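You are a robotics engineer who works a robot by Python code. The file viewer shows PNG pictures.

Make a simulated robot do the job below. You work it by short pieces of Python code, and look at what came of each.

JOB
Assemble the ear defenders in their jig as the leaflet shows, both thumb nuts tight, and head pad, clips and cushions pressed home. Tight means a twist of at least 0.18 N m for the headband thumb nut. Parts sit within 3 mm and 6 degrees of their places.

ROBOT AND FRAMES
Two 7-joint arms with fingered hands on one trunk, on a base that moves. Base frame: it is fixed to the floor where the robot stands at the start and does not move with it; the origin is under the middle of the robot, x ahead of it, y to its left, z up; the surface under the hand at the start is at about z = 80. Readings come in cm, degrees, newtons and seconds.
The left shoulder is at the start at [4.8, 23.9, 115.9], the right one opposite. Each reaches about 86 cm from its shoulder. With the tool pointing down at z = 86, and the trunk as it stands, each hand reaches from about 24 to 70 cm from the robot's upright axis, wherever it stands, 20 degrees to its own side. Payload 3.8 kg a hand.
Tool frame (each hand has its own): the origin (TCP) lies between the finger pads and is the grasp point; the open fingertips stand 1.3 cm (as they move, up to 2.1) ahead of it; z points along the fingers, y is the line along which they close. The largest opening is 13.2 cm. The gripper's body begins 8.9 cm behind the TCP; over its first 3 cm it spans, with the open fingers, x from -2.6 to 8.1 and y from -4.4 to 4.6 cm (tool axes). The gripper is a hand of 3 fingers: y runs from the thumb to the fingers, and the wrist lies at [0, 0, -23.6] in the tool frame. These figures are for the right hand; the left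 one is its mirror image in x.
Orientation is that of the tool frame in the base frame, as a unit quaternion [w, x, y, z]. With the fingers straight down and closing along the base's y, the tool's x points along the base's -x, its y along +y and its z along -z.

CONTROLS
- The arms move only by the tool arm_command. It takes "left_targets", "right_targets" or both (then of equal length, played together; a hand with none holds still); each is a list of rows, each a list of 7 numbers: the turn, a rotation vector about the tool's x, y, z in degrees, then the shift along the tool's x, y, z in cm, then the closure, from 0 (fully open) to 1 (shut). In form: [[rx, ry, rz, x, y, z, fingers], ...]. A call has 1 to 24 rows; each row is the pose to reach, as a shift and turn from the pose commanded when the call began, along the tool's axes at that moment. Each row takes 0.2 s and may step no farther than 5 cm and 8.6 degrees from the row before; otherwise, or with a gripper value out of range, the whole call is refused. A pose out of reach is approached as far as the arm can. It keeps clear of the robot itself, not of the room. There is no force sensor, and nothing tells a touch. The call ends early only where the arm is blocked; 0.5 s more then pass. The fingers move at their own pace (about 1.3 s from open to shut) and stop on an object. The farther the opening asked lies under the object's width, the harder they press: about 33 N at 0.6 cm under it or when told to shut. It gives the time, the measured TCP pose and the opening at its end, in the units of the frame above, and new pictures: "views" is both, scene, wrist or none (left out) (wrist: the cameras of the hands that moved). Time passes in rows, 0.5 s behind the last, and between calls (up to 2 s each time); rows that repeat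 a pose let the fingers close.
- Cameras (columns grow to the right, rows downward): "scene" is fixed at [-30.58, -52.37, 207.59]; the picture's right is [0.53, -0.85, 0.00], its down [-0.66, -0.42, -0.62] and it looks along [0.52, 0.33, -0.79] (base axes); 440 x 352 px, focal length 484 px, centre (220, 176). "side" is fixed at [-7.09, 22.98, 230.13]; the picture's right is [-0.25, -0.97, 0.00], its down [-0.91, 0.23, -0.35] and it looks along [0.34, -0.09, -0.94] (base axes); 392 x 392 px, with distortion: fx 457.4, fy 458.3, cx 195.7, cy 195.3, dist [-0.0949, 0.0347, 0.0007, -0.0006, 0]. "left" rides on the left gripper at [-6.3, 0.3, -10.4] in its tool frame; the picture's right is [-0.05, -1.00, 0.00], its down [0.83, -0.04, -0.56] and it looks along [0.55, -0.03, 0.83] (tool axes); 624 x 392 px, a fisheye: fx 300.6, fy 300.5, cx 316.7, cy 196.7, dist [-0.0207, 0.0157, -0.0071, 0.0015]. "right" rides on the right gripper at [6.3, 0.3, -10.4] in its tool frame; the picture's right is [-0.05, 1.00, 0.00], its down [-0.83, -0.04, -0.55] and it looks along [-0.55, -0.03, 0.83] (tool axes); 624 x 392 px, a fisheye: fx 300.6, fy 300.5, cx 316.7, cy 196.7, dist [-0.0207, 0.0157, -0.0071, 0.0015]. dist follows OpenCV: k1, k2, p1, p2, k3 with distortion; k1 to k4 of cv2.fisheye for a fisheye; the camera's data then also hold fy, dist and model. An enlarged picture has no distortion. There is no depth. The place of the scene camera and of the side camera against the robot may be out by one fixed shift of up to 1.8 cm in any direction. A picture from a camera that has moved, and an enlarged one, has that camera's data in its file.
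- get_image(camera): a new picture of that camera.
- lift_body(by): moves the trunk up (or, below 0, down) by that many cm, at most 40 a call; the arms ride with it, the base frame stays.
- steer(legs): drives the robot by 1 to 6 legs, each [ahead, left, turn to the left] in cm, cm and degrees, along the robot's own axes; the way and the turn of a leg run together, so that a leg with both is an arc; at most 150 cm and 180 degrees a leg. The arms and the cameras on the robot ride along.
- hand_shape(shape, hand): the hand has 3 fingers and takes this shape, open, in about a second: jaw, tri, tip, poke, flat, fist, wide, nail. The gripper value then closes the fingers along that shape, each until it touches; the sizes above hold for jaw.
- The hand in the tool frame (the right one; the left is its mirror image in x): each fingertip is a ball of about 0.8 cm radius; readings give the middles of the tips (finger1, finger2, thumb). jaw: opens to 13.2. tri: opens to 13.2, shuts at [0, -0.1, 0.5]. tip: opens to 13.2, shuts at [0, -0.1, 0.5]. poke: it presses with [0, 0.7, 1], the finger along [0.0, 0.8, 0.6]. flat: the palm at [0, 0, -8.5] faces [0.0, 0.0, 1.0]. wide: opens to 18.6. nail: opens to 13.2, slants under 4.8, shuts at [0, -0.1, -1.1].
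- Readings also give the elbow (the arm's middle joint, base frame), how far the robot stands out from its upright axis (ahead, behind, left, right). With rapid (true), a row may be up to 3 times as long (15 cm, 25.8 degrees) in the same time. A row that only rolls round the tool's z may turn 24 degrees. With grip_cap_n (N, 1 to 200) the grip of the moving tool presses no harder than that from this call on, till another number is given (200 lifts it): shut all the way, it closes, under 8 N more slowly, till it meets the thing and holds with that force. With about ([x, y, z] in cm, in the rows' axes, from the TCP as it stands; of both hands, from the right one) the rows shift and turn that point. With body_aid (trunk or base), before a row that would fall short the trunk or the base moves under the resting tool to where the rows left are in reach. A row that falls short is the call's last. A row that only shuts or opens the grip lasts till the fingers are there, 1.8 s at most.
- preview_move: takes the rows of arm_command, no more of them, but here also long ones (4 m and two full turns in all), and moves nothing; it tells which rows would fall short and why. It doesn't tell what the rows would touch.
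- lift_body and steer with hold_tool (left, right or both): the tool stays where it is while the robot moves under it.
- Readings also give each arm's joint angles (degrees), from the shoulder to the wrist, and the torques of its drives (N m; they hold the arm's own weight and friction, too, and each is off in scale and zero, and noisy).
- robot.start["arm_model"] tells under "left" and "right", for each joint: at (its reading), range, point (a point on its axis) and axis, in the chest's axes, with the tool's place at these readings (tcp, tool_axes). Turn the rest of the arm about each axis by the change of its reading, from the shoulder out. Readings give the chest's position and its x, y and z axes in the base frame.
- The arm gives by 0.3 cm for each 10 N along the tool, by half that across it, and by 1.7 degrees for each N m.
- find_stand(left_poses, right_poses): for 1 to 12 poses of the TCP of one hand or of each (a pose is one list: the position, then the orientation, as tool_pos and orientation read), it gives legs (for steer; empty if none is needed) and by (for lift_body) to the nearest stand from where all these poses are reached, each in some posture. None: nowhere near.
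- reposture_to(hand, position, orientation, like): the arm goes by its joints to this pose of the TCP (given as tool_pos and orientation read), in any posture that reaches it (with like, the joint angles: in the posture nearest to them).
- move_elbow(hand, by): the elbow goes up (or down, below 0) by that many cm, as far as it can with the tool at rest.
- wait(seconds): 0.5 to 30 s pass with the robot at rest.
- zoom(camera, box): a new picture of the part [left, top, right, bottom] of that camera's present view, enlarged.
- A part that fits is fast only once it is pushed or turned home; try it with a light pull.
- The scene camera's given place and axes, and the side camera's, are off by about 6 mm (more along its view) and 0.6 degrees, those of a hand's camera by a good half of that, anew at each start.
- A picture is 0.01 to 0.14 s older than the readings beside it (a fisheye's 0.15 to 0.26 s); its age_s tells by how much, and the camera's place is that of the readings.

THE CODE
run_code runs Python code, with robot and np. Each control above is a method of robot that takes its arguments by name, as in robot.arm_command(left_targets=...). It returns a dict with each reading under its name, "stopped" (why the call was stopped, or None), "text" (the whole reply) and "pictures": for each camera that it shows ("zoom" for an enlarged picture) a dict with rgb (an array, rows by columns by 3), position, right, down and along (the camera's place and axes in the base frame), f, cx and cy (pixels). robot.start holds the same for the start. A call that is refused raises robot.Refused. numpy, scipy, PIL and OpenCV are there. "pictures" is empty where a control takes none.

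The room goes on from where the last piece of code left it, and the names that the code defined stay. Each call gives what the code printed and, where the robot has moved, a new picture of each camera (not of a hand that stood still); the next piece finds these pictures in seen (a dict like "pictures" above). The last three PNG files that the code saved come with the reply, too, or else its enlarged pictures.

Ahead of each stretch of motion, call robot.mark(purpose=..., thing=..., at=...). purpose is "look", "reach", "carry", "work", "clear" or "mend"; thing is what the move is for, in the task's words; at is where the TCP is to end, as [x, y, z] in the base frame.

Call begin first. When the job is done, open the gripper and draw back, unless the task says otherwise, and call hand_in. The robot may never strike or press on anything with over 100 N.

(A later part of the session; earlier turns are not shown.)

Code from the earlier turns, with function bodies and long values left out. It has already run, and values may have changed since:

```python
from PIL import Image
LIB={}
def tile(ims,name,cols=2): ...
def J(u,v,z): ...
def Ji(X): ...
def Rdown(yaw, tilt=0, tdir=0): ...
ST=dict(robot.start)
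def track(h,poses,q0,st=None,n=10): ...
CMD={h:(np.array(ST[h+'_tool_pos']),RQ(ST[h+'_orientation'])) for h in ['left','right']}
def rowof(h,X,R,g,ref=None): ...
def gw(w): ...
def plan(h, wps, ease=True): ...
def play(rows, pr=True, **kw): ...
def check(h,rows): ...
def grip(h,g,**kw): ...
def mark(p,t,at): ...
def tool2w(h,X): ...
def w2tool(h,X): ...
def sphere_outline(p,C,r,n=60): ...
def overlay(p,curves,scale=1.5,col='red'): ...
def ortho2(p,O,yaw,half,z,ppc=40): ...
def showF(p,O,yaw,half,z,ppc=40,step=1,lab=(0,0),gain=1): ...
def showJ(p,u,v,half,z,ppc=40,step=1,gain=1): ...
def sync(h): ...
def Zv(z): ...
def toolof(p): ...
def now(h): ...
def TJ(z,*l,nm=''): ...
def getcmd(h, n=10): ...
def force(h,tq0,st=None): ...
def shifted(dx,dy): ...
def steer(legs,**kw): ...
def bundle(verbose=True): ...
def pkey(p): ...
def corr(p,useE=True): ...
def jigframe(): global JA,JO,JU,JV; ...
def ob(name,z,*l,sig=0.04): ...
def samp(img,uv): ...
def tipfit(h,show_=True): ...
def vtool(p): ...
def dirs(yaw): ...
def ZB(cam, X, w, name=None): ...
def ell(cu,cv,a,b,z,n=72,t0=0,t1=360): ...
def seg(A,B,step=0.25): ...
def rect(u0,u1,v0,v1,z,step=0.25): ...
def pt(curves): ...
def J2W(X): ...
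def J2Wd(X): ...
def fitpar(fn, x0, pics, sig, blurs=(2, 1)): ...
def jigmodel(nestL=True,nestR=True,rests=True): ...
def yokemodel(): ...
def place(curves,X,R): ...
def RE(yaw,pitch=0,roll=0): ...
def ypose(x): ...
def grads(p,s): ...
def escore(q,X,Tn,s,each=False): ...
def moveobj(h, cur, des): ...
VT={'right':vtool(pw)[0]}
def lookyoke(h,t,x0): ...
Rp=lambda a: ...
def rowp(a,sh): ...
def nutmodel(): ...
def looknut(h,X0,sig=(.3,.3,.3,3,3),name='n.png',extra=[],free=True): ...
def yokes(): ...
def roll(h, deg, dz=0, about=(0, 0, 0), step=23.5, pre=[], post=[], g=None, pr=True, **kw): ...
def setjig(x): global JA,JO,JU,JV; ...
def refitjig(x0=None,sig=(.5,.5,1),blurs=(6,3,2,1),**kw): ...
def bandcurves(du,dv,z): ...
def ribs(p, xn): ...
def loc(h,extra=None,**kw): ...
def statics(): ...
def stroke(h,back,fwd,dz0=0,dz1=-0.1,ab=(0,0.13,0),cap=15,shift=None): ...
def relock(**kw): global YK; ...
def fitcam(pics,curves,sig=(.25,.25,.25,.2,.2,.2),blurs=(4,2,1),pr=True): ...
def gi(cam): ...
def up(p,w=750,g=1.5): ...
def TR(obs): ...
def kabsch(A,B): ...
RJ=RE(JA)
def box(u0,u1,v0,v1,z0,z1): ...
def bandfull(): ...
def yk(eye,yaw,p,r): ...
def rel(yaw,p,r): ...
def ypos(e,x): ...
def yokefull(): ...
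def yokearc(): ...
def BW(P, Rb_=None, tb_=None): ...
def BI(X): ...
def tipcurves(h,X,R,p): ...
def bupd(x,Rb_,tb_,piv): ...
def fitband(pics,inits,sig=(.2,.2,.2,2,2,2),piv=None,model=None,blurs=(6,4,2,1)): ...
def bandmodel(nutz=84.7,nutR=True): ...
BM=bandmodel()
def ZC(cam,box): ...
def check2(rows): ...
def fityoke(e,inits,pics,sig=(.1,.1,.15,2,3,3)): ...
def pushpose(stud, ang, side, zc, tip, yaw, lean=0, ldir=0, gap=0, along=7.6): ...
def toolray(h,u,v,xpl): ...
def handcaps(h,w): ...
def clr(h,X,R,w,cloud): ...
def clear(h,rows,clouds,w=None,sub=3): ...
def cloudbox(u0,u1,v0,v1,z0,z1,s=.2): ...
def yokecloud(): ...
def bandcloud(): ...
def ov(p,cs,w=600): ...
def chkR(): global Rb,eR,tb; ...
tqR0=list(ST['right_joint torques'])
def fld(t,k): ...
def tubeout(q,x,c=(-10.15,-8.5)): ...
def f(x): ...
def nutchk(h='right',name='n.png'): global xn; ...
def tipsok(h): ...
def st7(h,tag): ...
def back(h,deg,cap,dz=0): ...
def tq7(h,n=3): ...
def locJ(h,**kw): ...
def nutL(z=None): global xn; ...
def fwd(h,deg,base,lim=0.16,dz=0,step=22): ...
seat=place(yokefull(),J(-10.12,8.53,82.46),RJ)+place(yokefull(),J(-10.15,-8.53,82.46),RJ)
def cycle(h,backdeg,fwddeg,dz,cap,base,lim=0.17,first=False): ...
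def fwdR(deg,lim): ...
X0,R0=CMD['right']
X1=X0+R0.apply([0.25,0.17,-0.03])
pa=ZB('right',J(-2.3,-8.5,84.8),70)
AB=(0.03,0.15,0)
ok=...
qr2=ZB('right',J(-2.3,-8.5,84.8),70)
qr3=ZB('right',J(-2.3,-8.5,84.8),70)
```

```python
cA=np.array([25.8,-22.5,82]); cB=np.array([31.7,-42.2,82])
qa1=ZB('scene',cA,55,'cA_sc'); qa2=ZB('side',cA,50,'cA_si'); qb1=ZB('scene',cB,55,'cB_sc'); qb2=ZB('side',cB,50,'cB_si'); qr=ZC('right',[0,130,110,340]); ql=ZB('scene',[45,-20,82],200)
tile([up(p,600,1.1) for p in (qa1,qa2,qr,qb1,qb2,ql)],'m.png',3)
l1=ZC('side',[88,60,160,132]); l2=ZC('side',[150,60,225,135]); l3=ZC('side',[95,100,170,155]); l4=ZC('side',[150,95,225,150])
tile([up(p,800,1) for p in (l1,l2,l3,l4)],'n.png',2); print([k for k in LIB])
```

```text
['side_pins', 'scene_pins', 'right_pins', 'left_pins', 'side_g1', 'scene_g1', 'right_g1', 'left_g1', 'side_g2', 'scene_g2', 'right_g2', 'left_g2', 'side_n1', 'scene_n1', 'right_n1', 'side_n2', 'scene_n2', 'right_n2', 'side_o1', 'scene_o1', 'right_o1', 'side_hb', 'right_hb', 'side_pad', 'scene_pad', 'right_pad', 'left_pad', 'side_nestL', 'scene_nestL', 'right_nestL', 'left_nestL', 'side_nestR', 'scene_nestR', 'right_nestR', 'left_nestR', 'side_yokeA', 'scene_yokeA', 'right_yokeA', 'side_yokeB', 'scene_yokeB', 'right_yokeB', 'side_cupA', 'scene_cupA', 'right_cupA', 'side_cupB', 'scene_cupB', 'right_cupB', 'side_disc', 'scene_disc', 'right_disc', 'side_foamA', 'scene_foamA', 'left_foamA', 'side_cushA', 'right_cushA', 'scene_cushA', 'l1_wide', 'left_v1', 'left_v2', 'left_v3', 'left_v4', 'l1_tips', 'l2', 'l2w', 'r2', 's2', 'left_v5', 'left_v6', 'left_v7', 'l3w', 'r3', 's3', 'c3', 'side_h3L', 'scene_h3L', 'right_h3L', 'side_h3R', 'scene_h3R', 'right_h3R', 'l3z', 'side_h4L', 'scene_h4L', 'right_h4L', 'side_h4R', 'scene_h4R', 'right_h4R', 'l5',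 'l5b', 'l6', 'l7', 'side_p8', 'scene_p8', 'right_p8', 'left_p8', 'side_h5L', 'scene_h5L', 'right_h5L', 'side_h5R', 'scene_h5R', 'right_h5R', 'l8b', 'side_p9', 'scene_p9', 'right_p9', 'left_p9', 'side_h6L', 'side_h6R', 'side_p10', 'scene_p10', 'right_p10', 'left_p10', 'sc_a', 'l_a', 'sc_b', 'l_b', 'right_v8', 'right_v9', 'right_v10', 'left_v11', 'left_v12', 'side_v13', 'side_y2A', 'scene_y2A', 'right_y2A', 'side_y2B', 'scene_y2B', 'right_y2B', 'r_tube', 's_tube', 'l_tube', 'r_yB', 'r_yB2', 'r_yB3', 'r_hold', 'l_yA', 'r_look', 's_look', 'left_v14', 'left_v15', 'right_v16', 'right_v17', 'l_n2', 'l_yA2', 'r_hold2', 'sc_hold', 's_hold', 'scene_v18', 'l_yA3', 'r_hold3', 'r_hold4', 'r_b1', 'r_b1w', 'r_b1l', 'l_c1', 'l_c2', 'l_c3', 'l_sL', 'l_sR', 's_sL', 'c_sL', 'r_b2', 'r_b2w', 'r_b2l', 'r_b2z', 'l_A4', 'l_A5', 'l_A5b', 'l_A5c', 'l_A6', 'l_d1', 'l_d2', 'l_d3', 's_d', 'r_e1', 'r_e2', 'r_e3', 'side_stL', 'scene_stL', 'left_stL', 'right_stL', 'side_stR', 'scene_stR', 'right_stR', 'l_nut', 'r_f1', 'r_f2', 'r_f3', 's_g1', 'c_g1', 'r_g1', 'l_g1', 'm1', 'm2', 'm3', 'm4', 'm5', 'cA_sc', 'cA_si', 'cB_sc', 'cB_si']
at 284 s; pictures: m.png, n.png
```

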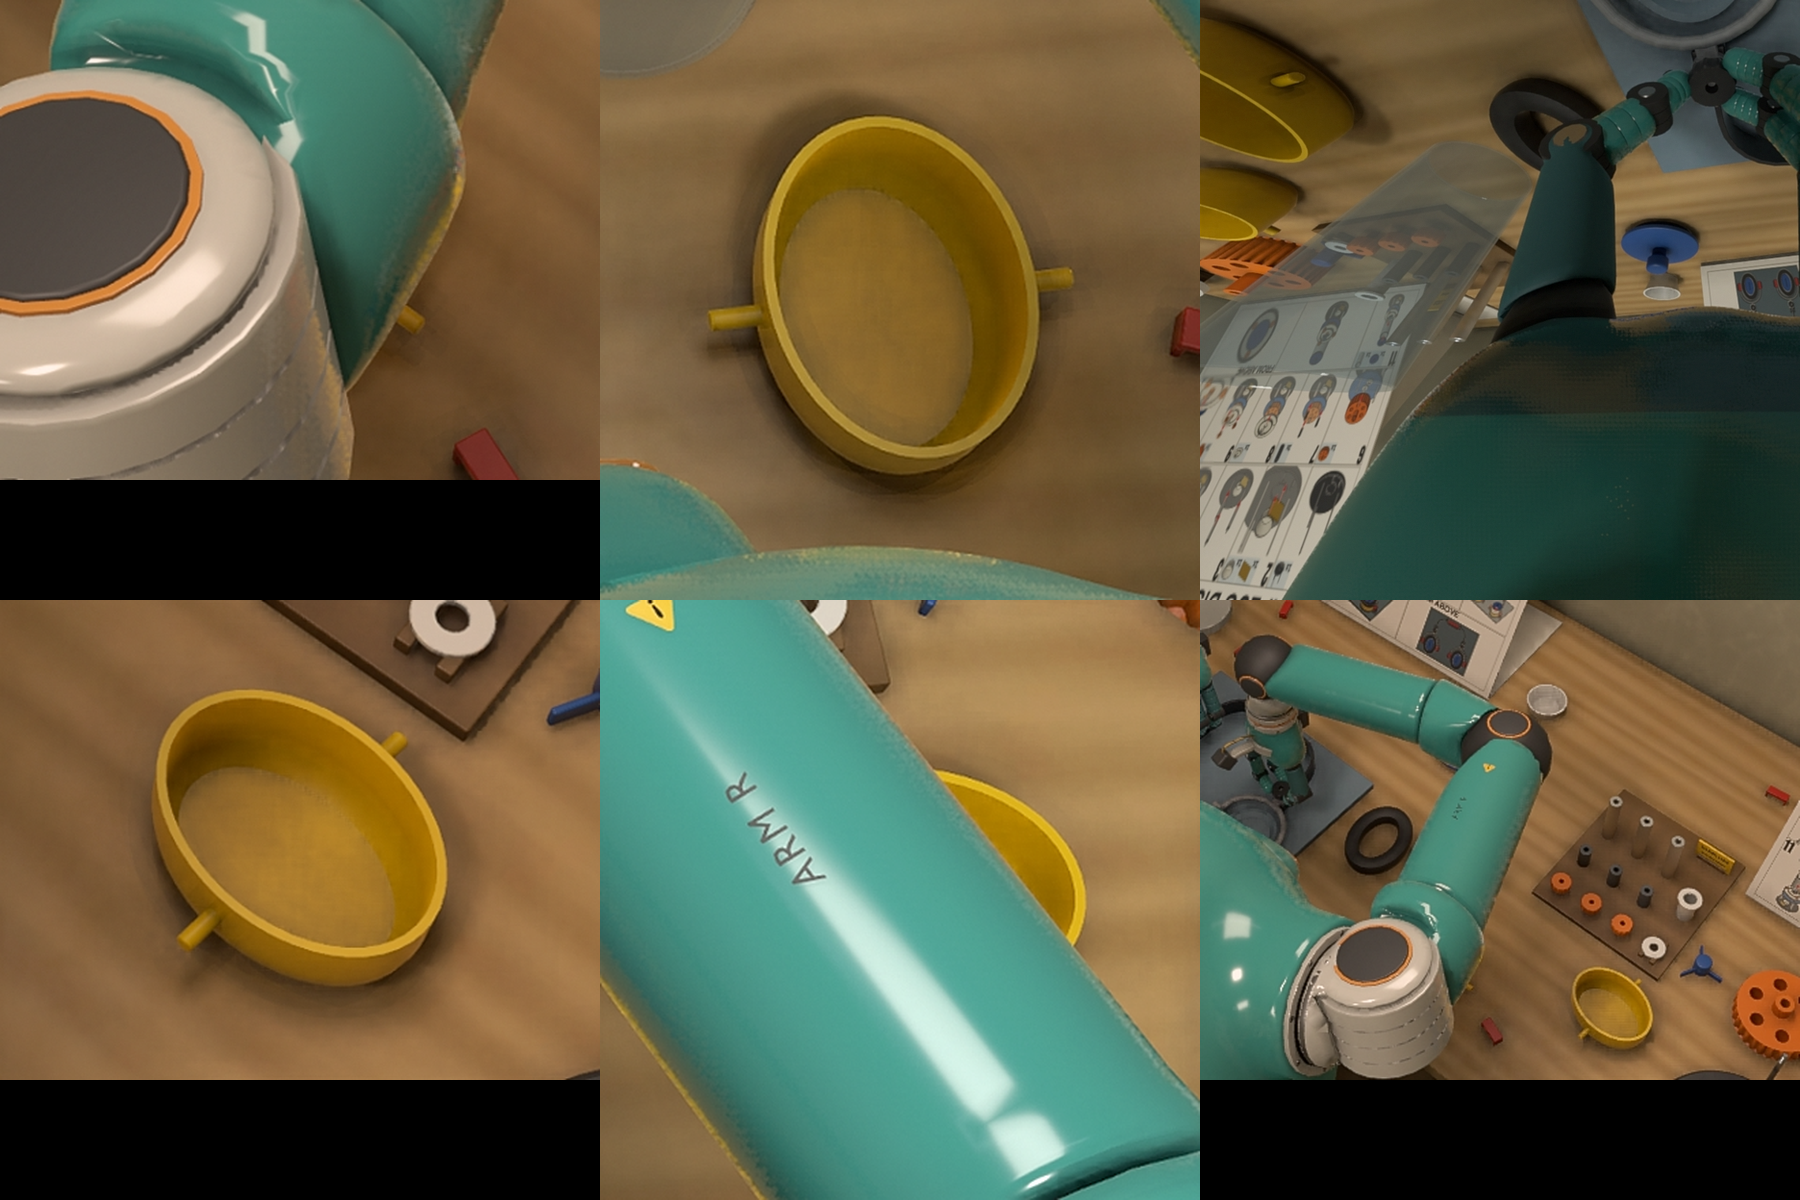

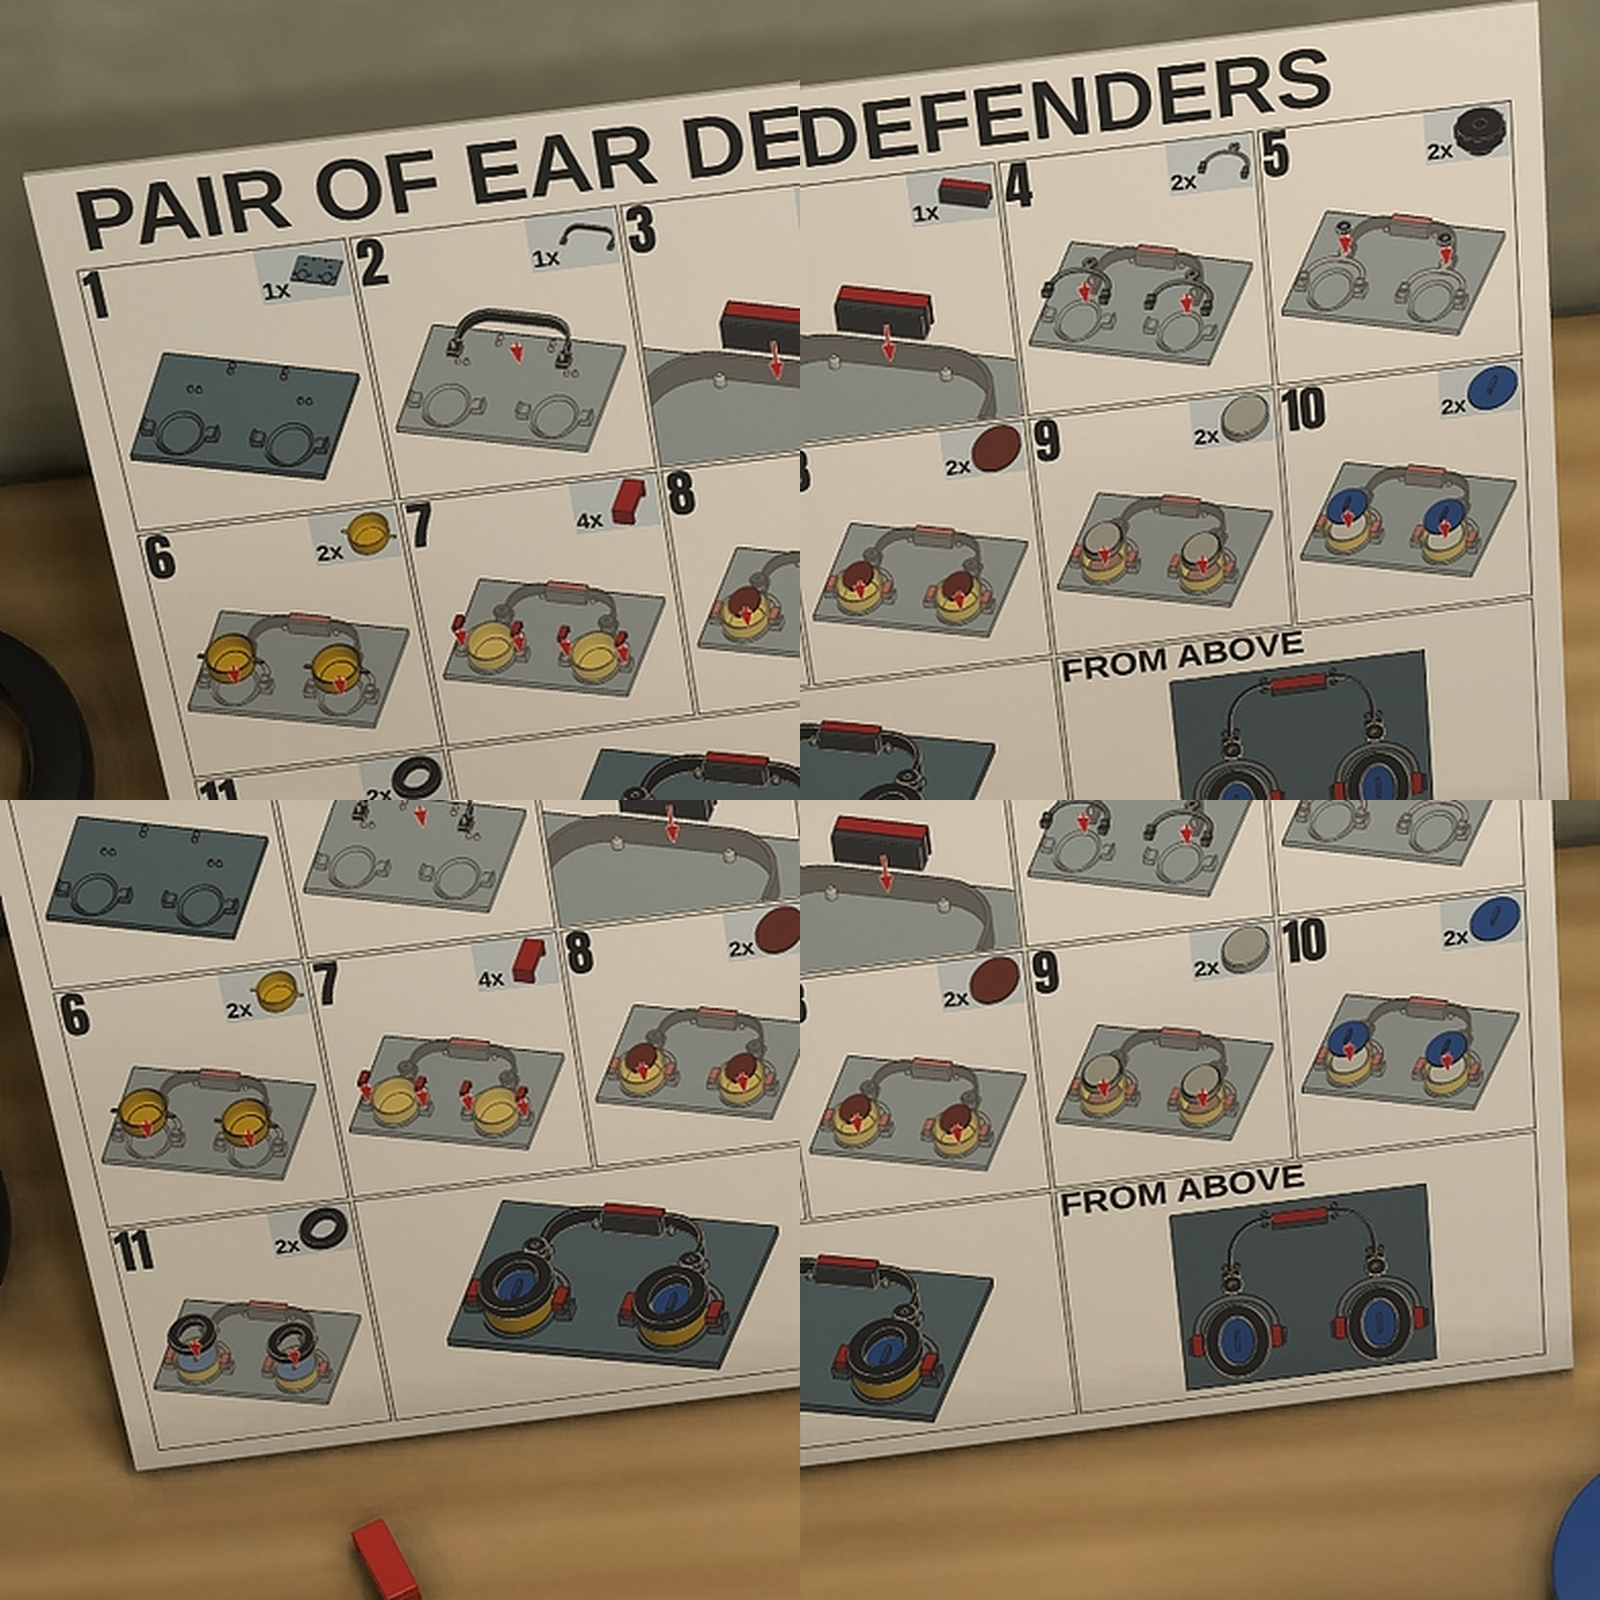

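```python
def cupmodel(hp=2.1,H=3.4,pins=True):
    c=[ell(0,0,5.0,3.8,H,90),ell(0,0,4.7,3.5,H,90)]
    if pins:
        for s in (1,-1): c+=[seg((a_*.27,s*4.0,hp),(a_*.27,s*5.25,hp),.1) for a_ in (1,-1)]+[seg((-.2,s*5.3,hp),(.2,s*5.3,hp),.1)]
    return c
CUP={}
for nm,x0,pics in (('A',[25.8,-22.5,80.05,-8,2.1],[qa2,LIB['scene_cupA'],LIB['right_cupA'],LIB['side_cupA']]),('B',[31.7,-42.2,80.05,72,2.1],[qb1,LIB['side_cupB'],LIB['right_cupB']])):
    fn=lambda x:place(cupmodel(x[4]),x[:3],RE(x[3]))
    x=fitpar(fn,x0,pics,[.3,.3,.2,4,.2],blurs=(6,4,2,1)); print(nm,x); CUP[nm]=x
    tile([ov(p,fn(x),500) for p in pics],'m.png' if nm=='A' else 'n.png',4)
```

```text
A [ 25.796 -22.211  80.177  -7.495   2.086]
B [ 31.56  -42.052  80.129  74.346   1.852]
at 284 s; pictures: m.png, n.png
```

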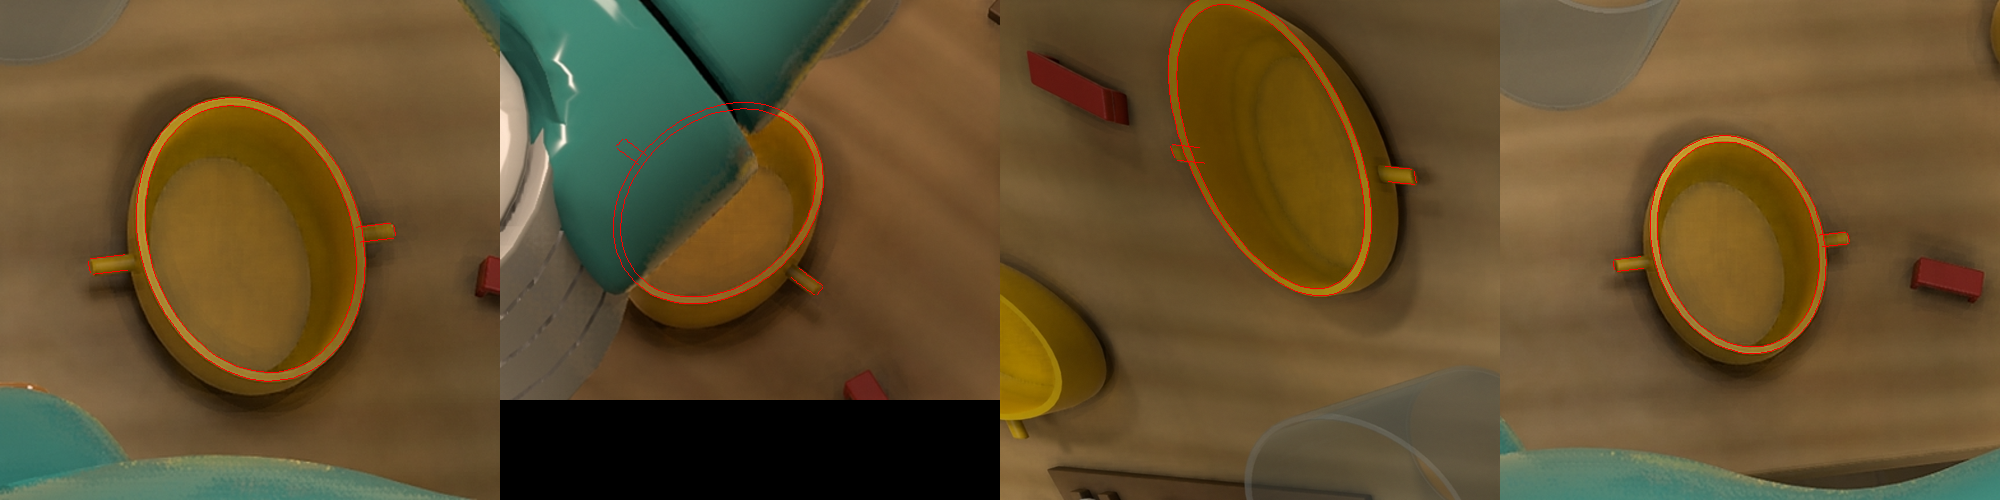

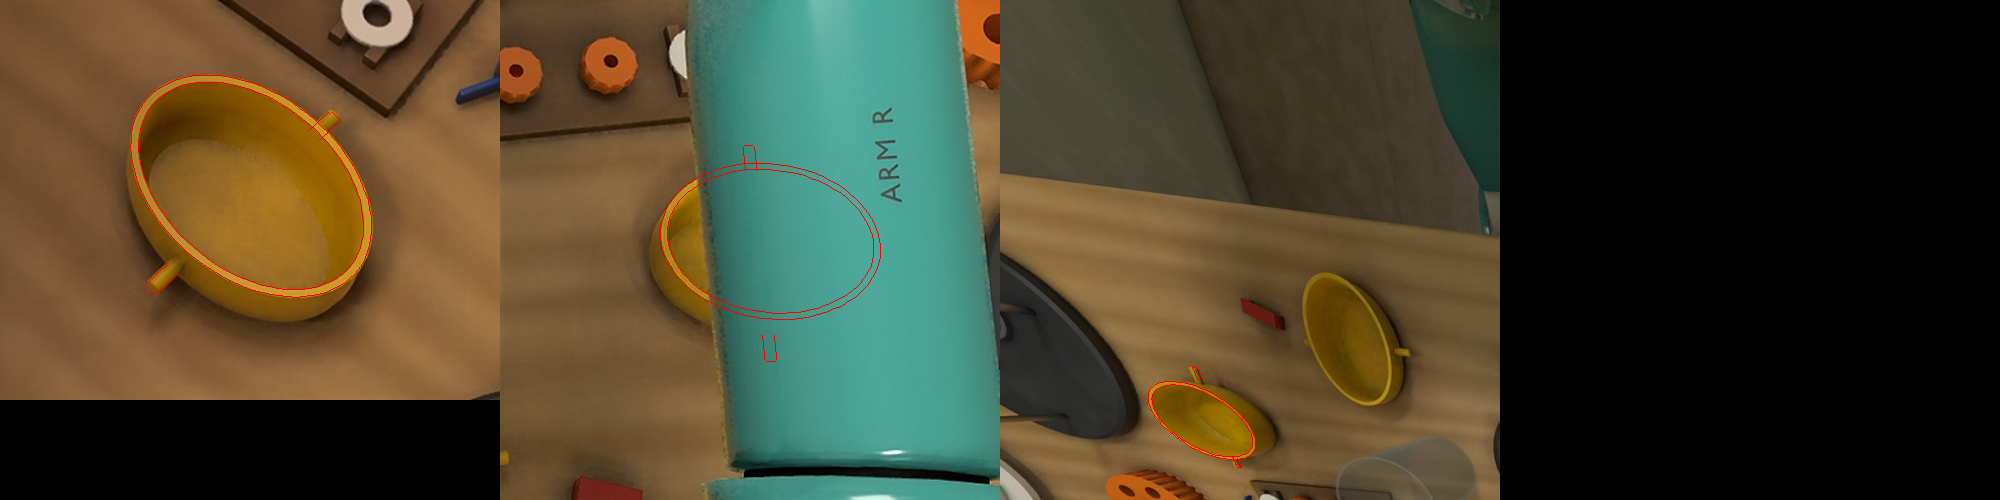

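```python
def cupgrip(X,R,flip=False):
    # tool pose for the wall pinch at the cup's -x end, the two fingers inside
    return X+R.apply([-4.65,0,2.9]), R*Rdown(-90)
pA=cupgrip(CUP['A'][:3],RE(CUP['A'][3])); pB=cupgrip(CUP['B'][:3],RE(CUP['B'][3])); pR=cupgrip(J(-10.15,-8.53,81.11),RJ); pL=cupgrip(J(-10.15,8.53,81.11),RJ)
upz=lambda p,dz:(p[0]+[0,0,dz],p[1])
for nm,ps in (('A->R',[upz(pA,6),pA,upz(pA,6),upz(pR,5),pR]),('B',[upz(pB,6),pB])):
    r=robot.preview_move(right_targets=[rowof('right',X,R,0.8) for X,R in [upz(CMD['right'],5)]+ps]); print(nm,r['text'].split('\n')[0])
q=track('right',[upz(CMD['right'],5),upz(pA,6),pA,upz(pR,5),pR,upz(pB,6),pB,upz(pR,6),upz(pL,5),pL],ST['right_joint angles'])
def clipmodel(L=2.9,W=1.2,Hh=1.08): return rect(-L/2,L/2,-W/2,W/2,Hh,.06)
CL={}
ims=[]
for nm,x0 in (('1',[54.4,28.0,80.05,-8]),('2',[64.5,28.3,80.05,-8]),('3',[22.5,-31.5,80.05,70]),('4',[72,-47,80.05,80])):
    pics=[ZB(c,x0[:3],22) for c in ('side','scene')]
    if nm in '12': pics.append(ZB('left',x0[:3],60))
    ims+=[up(p,330,1.2) for p in pics]+([Image.new('RGB',(330,330))] if nm in '34' else []); LIB['clip'+nm]=pics
tile(ims,'m.png',6)
```

```text
A->R right hand would fall short: row 2, 3, 4, 5, 6 (row 2: joint 4, 6 at its end (1 is at the shoulder); short by 8.5 cm and 21.0 degrees; another posture of the arm reaches the last pose; with body_aid the robot looks for a place from which the rows are in reach)
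B every row is in reach
[35.308  6.858 89.796] q [100.  16. -74.  95.  85. -89.  29.] err 0.00 elbow [ 37.1 -23.  114. ] v -37.6
[ 21.185 -21.605  89.077] q [  56.   48.  -43.  144.   81. -115.  105.] err 5.15 elbow [ 26.6 -47.2 100.6] v -63.2
[ 21.185 -21.605  83.077] q [  41.   46.  -45.  144.   61. -115.   95.] err 3.58 elbow [ 20.7 -47.9  95. ] v -64.9
[23.129  8.918 89.01 ] q [  81.   -1.  -63.  107.   66. -113.  124.] err 0.00 elbow [ 32.1 -17.6 102.1] v -33.2
[23.129  8.918 84.01 ] q [  77.    1.  -69.  105.   61. -108.  121.] err 0.00 elbow [ 31.4 -18.8 100. ] v -34.5
[ 30.305 -46.53   89.029] q [   4.   71.   17.  128.   78. -106.  -41.] err 0.00 elbow [  4.6 -59.7 105. ] v -79.3
[ 30.305 -46.53   83.029] q [   2.   67.   10.  126.   69. -100.  -44.] err 0.00 elbow [  3.4 -58.8 102.6] v -78.6
[23.129  8.918 90.01 ] q [  81.   -1.  -61.  107.   67. -115.  124.] err 0.00 elbow [ 32.1 -17.3 102.3] v -32.9
[25.989 25.736 89.01 ] q [105. -23. -66.  54.  75. -93. 106.] err 0.00 elbow [ 26.3  -4.2 111.9] v -20.9
[25.989 25.736 84.01 ] q [110. -23. -82.  51.  89. -80. 105.] err 0.00 elbow [ 26.   -3.7 113. ] v -20.5
at 284 s; pictures: scene, side, m.png
```

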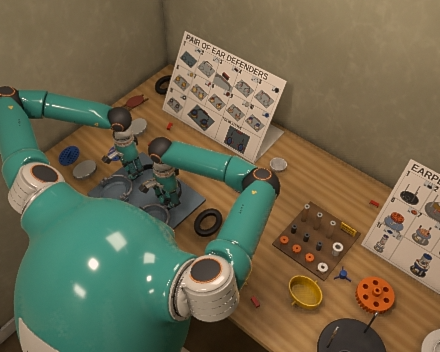

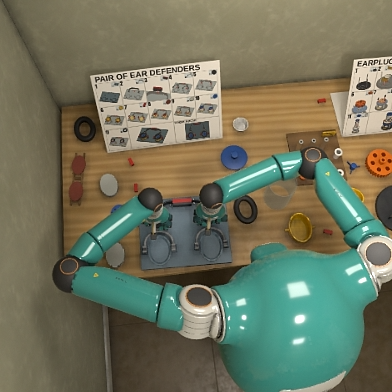

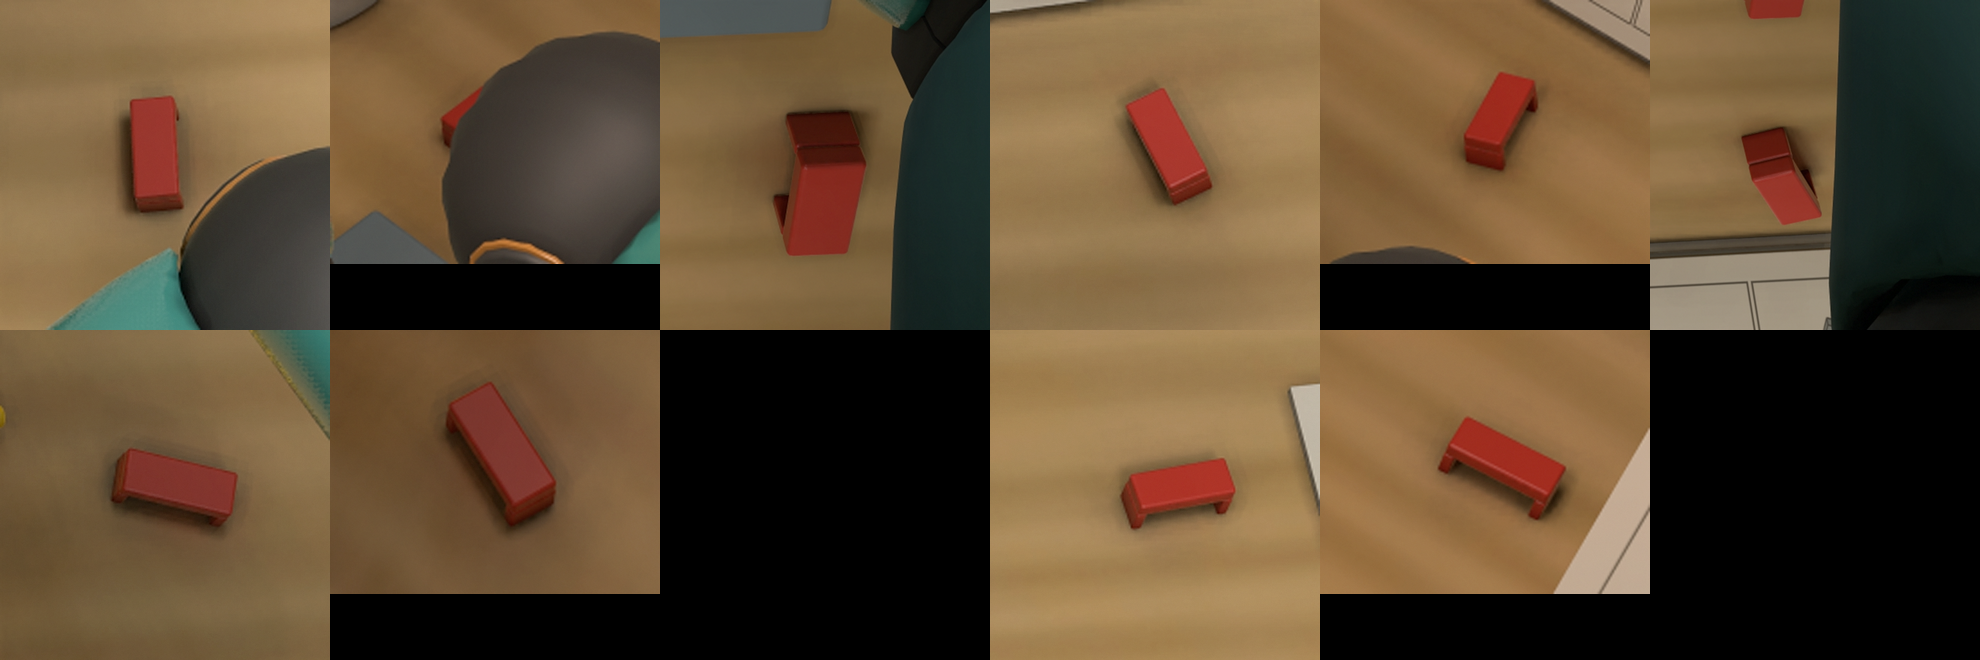

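```python
def cupgrip(X,R,t=225,lean=22):
    a,b=4.85,3.65; t=np.radians(t); P=np.array([a*np.cos(t),b*np.sin(t),2.35]); n=np.array([np.cos(t)/a,np.sin(t)/b,0]); n/=np.linalg.norm(n)
    yw=np.degrees(np.arctan2(-n[1],-n[0]))-90; Rt=Rdown(yw,lean,yw+180)
    return X+R.apply(P-0.08*n-Rt.apply([0,0,0.45])), R*Rt
for t_,lean in ((225,22),(232,25)):
    pA=cupgrip(CUP['A'][:3],RE(CUP['A'][3]),t_,lean); pB=cupgrip(CUP['B'][:3],RE(CUP['B'][3]),t_,lean); pR=cupgrip(J(-10.15,-8.53,81.11),RJ,t_,lean); pL=cupgrip(J(-10.15,8.53,81.11),RJ,t_,lean)
    for nm,ps in (('A->R',[upz(pA,5),pA,upz(pA,5),upz(pR,5),pR]),('B',[upz(pB,6),pB,upz(pB,6),upz(pA,7),upz(pR,6),upz(pL,5),pL])):
        r=robot.preview_move(right_targets=[rowof('right',X,R,0.8) for X,R in [upz(CMD['right'],5),(np.array([30,-5,90.]),pA[1])]+ps]); print(nm,r['text'].split('\n')[0])
    q=track('right',[upz(CMD['right'],5),upz(pA,5),pA,upz(pR,5),pR,upz(pB,6),pB,upz(pR,6),upz(pL,5),pL],ST['right_joint angles'])
```

```text
A->R every row is in reach
B every row is in reach
[35.308  6.858 89.796] q [100.  16. -74.  95.  85. -89.  29.] err 0.00 elbow [ 37.1 -23.  114. ] v -37.6
[ 22.235 -24.384  87.944] q [ 46.  80. -41. 144.  96. -79.  26.] err 0.00 elbow [ 17.2 -58.2 110.9] v -75.7
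[ 22.235 -24.384  82.944] q [ 41.  76. -46. 141.  87. -77.  23.] err 0.00 elbow [ 16.6 -57.8 107.8] v -75.4
[24.074  6.101 88.877] q [ 75.  18. -60. 115.  78. -91.  62.] err 0.00 elbow [ 33.9 -28.5 101.3] v -43.6
[24.074  6.101 83.877] q [ 71.  18. -65. 113.  73. -87.  58.] err 0.00 elbow [ 32.5 -29.4  99. ] v -44.7
[ 33.205 -45.885  88.897] q [  57.   88.  -50.  116.   89. -102.  -83.] err 0.00 elbow [ 17.1 -58.7 116.2] v -76.2
[ 33.205 -45.885  82.897] q [ 52.  83. -54. 113.  83. -97. -83.] err 0.00 elbow [ 17.7 -58.3 113.2] v -75.7
[24.074  6.101 89.877] q [ 77.  19. -60. 116.  80. -91.  63.] err 0.00 elbow [ 34.4 -28.5 102.5] v -43.5
[26.934 22.92  88.877] q [ 89.  -7. -61.  74.  78. -85.  50.] err 0.00 elbow [ 31.7 -13.  106.1] v -28.7
[26.934 22.92  83.877] q [ 85.  -8. -65.  71.  76. -80.  47.] err 0.00 elbow [ 30.8 -13.3 103.8] v -29.1
A->R every row is in reach
B every row is in reach
[35.308  6.858 89.796] q [100.  16. -74.  95.  85. -89.  29.] err 0.00 elbow [ 37.1 -23.  114. ] v -37.6
[ 22.659 -24.728  87.935] q [ 65.  85. -64. 141. 103. -70.  14.] err 0.00 elbow [ 19.3 -57.7 116.2] v -74.9
[ 22.659 -24.728  82.935] q [ 60.  81. -68. 137.  94. -67.  13.] err 0.00 elbow [ 19.8 -57.3 113.2] v -74.4
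[24.484  5.742 88.868] q [ 86.  25. -70. 113.  90. -76.  53.] err 0.00 elbow [ 36.4 -30.2 107.8] v -44.9
[24.484  5.742 83.868] q [ 82.  24. -75. 110.  85. -73.  50.] err 0.00 elbow [ 35.4 -30.4 105.1] v -45.2
[ 33.605 -45.514  88.887] q [ 74.  88. -71. 117.  90. -99. -87.] err 0.00 elbow [ 19.3 -57.6 118.8] v -74.7
[ 33.605 -45.514  82.887] q [ 69.  83. -74. 114.  84. -93. -86.] err 0.00 elbow [ 20.4 -57.1 115.9] v -74.1
[24.484  5.742 89.868] q [ 88.  26. -70. 113.  92. -75.  53.] err 0.00 elbow [ 36.7 -30.2 109.1] v -44.8
[27.344 22.561 88.868] q [ 97.  -3. -70.  71.  94. -75.  40.] err 0.00 elbow [ 33.4 -13.7 110. ] v -29.2
[27.344 22.561 83.868] q [ 93.  -5. -74.  68.  92. -72.  37.] err 0.00 elbow [ 32.5 -13.6 107.4] v -29.2
at 284 s; pictures: scene, side
```

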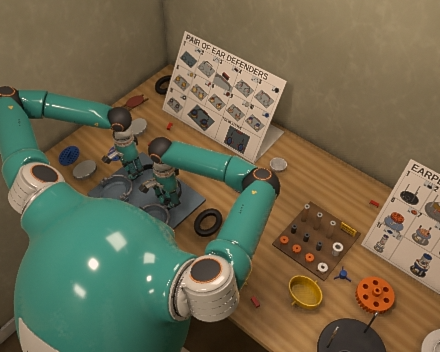

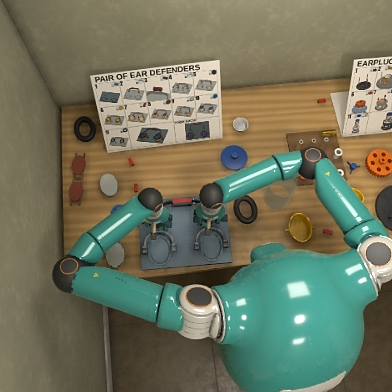

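```python
ims=[]
for nm,x0 in (('1',[54.4,28.0,80.05,-11]),('2',[64.5,28.1,80.05,12]),('3',[22.5,-31.5,80.05,64]),('4',[72,-47,80.05,85])):
    pics=LIB['clip'+nm]; pics=[pics[0],pics[2]] if nm=='1' else pics
    fn=lambda x:place(clipmodel(),x[:3],RE(x[3])); res=[]
    for dx,dy in ((0,0),(.4,0),(-.4,0),(0,.4),(0,-.4)):
        x=fitpar(fn,np.array(x0)+[dx,dy,0,0],pics,[.4,.4,.1,6],blurs=(8,4,2,1)); X,Tn=pt(fn(x)); res.append((sum(escore(corr(q),X,Tn,1) for q in pics),x))
    x=max(res,key=lambda r:r[0])[1]; CL[nm]=x; print(nm,x); ims+=[ov(p,fn(x),330) for p in pics[:2]]
tile(ims,'m.png',4)
def clipgrip(h,X,gyaw,lean=12,zc=0.97):
    Rt=RE(gyaw)*Rdown(74 if h=='left' else -74,lean,90); mid=np.array([0.6 if h=='left' else -0.6,0.0,0.47])
    return np.array(X)+[0,0,zc]-Rt.apply(mid),Rt
pA=cupgrip(CUP['A'][:3],RE(CUP['A'][3]),228,24); pC=clipgrip('left',CL['1'][:3],CL['1'][3])
XR0,RR0=CMD['right']; XL0,RL0=CMD['left']
rr=[(XR0,RR0,gw(3.6))]+plan('right',[(XR0+[-0.3,-0.3,4.5],RR0,gw(3.6),2.5,2),(np.array([25.5,-8,90.]),pA[1],gw(3.6),4.2,5),(pA[0]+[0,0,4.6],pA[1],gw(3.4),4,1),(pA[0]+[0,0,3.0],pA[1],gw(3.4),1.5)])
rl=[(XL0,RL0,gw(3.6))]+plan('left',[(XL0+[0.3,0,4.0],RL0,gw(3.6),2.5,2),(pC[0]+[-1,0,4.5],pC[1],gw(4.4),4,1.5),(pC[0]+[0,0,2.6],pC[1],gw(4.4),1.5)])
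tubeC=np.vstack([ell(39.05,-18.7,4.6,4.6,z,40) for z in np.arange(80,93.5,1)])
check2({'left':rl,'right':rr}); bc=J2W(bandcloud()); o=clear('right',rr[1:],dict(tube=tubeC,band=bc),w=3.6); o=clear('left',rl[2:],dict(band=bc),w=4)
```

```text
1 [54.5   28.122 80.15  -8.979]
2 [64.704 27.818 80.096 13.1  ]
3 [ 22.529 -31.617  80.048  61.372]
4 [ 71.656 -47.477  80.001  86.871]
17 rows; ['every row is in reach']
{'tube': (np.float64(4.33), 'cap', 9, 'row', 8.7), 'band': (np.float64(0.69), 'cap', 10, 'row', 0.3)}
{'band': (np.float64(1.71), 'cap', 5, 'row', 0.3)}
at 284 s; pictures: scene, side, m.png
```

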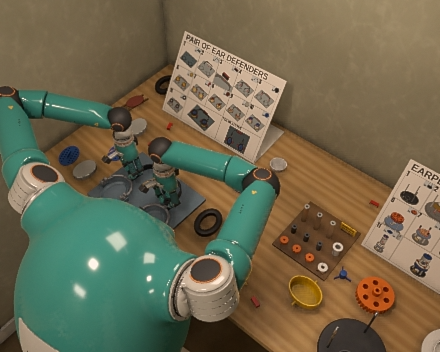

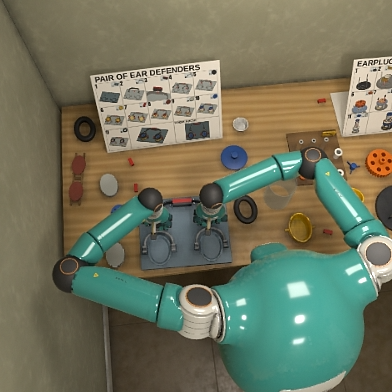

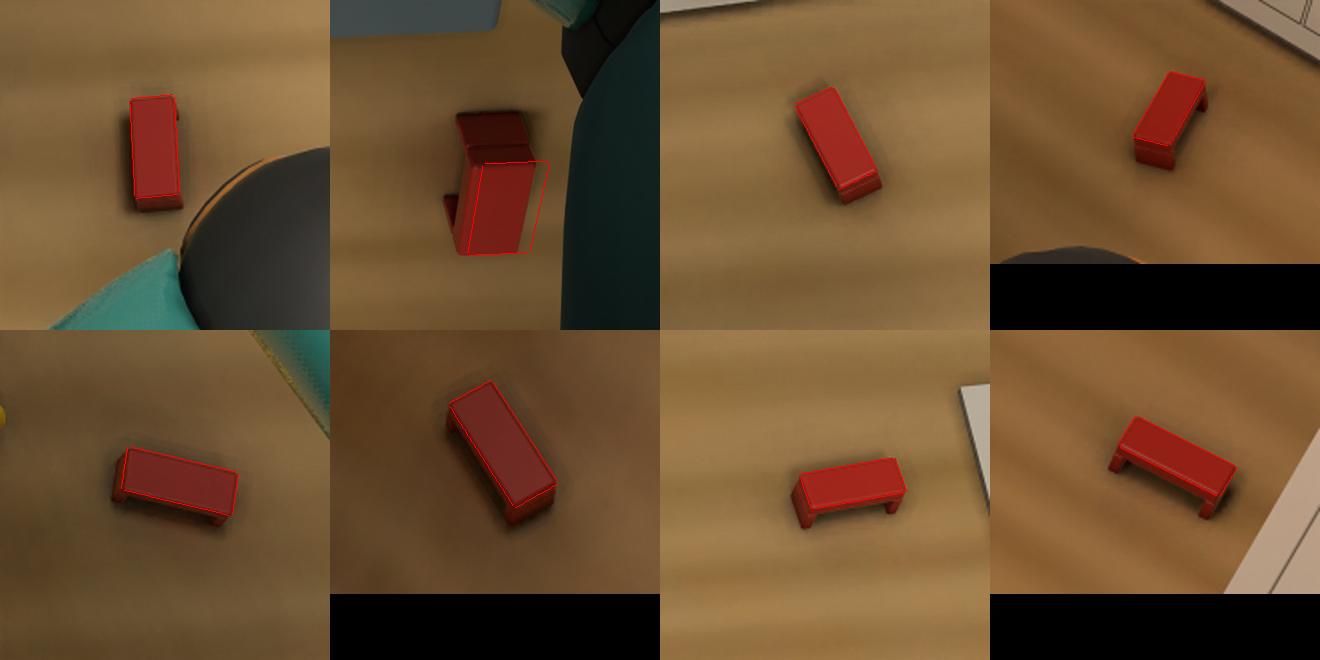

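```python
rr=[(X,R,g if i<6 else gw(2.8)) for i,(X,R,g) in enumerate(rr)]
mark('reach','cup',pA[0])
play({'left':rl,'right':rr})
```

```text
t=288.3 left at [54.62 28.44 84.32] d=[-0.116 -0.117  0.02 ] dR=[ 0.053  0.074 -0.061] w=4.43 elbow=[29.79, 40.02, 114.49] v=23.2
   q=[84.1, 62.9, -76.8, 84.4, -101.2, 82.8, 16.5] tq=[14.28, 6.52, 6.61, 0.03, -0.2, 0.03, -0.12]
   tips=[[-1.25, 2.99, 0.5], [1.2, 3.07, 0.44], [0.09, -3.1, 0.44]]
t=288.3 right at [ 22.61 -24.57  85.97] d=[ 0.196 -0.031  0.032] dR=[ 0.097 -0.07  -0.096] w=2.7 elbow=[19.0, -57.97, 114.35] v=-75.2
   q=[59.4, 84.3, -61.5, 141.3, 97.4, -68.9, 18.5] tq=[8.56, 6.91, 2.97, 2.03, 0.51, 0.15, -0.14]
   tips=[[1.16, 2.18, 0.46], [-1.19, 2.17, 0.49], [0.01, -2.28, 0.4]]
at 288 s; pictures: scene, right, left, side
```

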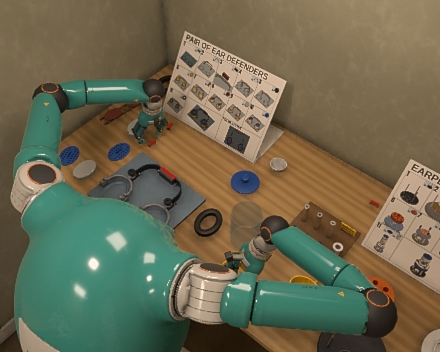

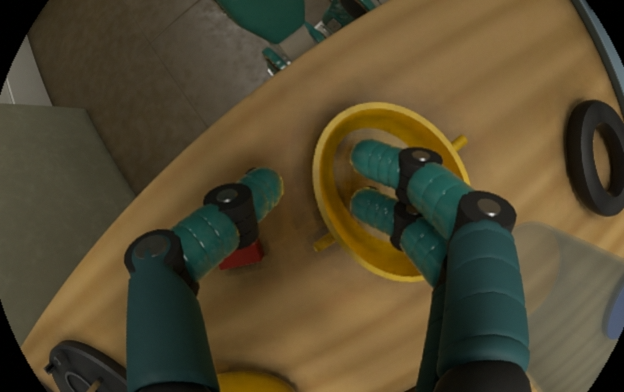

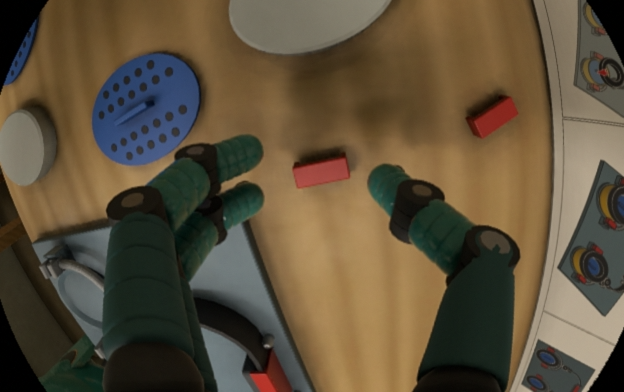

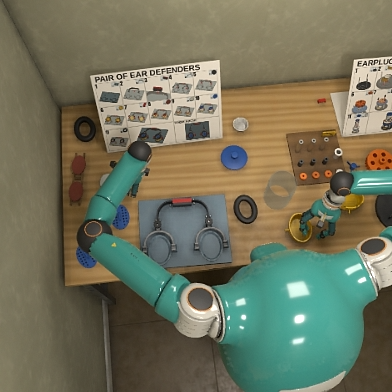

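```python
def fitobj(h,model,X0,R0,pics,sig=(.3,.3,.3,3,2,2),blurs=(6,4,2,1),name='n.png',W=700,starts=[np.zeros(6)]):
    def pose(x): return X0+x[:3],R0*RE(*x[3:])
    fn=lambda x:place(model,*pose(x)); res=[]
    for s in starts:
        x=fitpar(fn,s,pics,sig,blurs=blurs); x=fitpar(fn,x,pics,np.array(sig)*.6,blurs=(2,1)); X,Tn=pt(fn(x)); res.append((sum(escore(corr(q),X,Tn,1) for q in pics),x))
    sc,x=max(res,key=lambda r:r[0]); X,R=pose(x); hp=[p for p in pics if p['cam']==h]
    print('score %.0f'%sc,'at',X,'J',Ji(X),'ypr',R.as_euler('ZYX',degrees=True))
    if hp:
        Xv,Rv=vtool(hp[0]); VT[h]=Xv; VR[h]=Rv; print('  in tool',Rv.inv().apply(X-Xv),'tool vs cmd',Xv-CMD[h][0])
    if name: tile([ov(p,fn(x),W) for p in pics],name,min(3,len(pics)))
    return X,R
VR={}
p=ZB('right',CUP['A'][:3]+[0,0,3],330); qs=ZB('side',CUP['A'][:3]+[0,0,2],50)
XA,RA=fitobj('right',cupmodel(),CUP['A'][:3],RE(CUP['A'][3]),[p],sig=(.3,.3,.3,2,.5,.5))
qs=ZB('side',J(-4,0,82),110); tile([ov(qs,jigmodel()+seat+[J2W(c) for c in BM],900)],'m.png',1)
```

```text
score 514 at [ 26.116 -22.204  80.268] J [ -6.638 -38.711  80.268] ypr [-7.454  0.024  0.116]
  in tool [-3.206  4.061  4.969] tool vs cmd [ 0.32  -0.088  0.174]
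at 288 s; pictures: n.png, m.png
```

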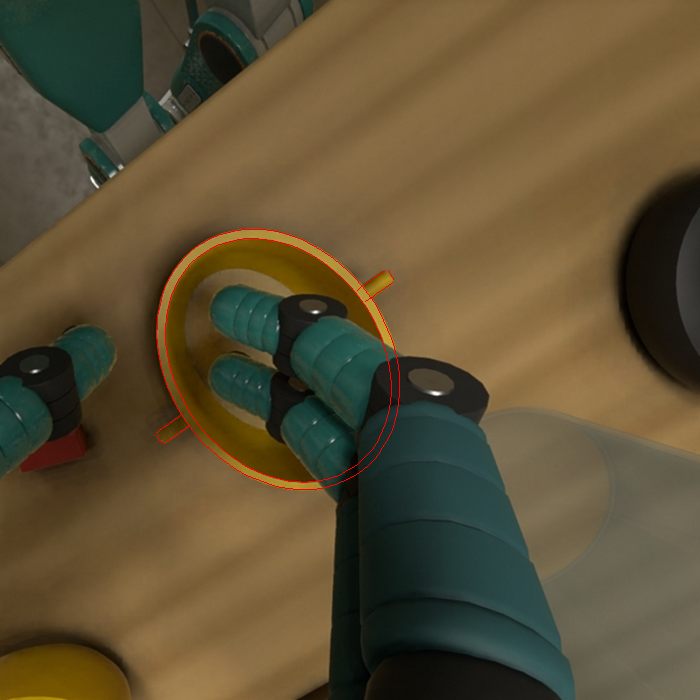

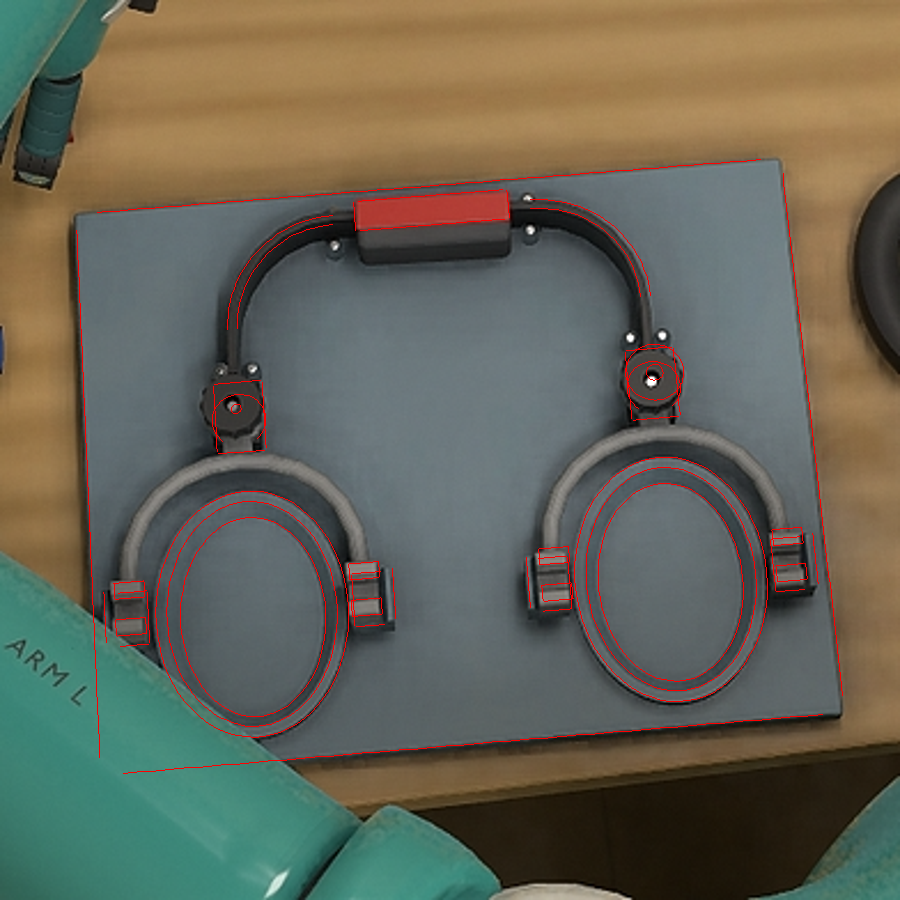

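```python
def tocmd(h,X): return X-(VT[h]-CMD[h][0])
Xt,Rt=cupgrip(XA,RE(RA.as_euler('ZYX',degrees=True)[0]),228,24); X1=tocmd('right',Xt); print(X1-CMD['right'][0])
rr=plan('right',[(X1+[0,0,1.2],Rt,None,1.5,0.6),(X1,Rt,None,1.0)])+[(X1,Rt,1.0)]
assert check('right',rr); play({'right':rr},grip_cap_n=22)
```

```text
[ 0.003  0.093 -3.083]
5 rows; every row is in reach
t=290.8 right at [ 22.52 -24.49  82.83] d=[ 0.103 -0.044 -0.025] dR=[ 0.097 -0.07  -0.137] w=0.02 elbow=[18.92, -57.77, 112.48] v=-75.0
   q=[56.1, 81.4, -64.1, 138.9, 91.7, -67.3, 17.9] tq=[7.99, 7.49, 2.66, 3.12, 0.44, 0.15, -0.03]
   tips=[[1.2, 0.88, 0.5], [-1.19, 0.9, 0.52], [0.06, -0.82, 0.37]]
at 291 s; pictures: scene, right, side
```

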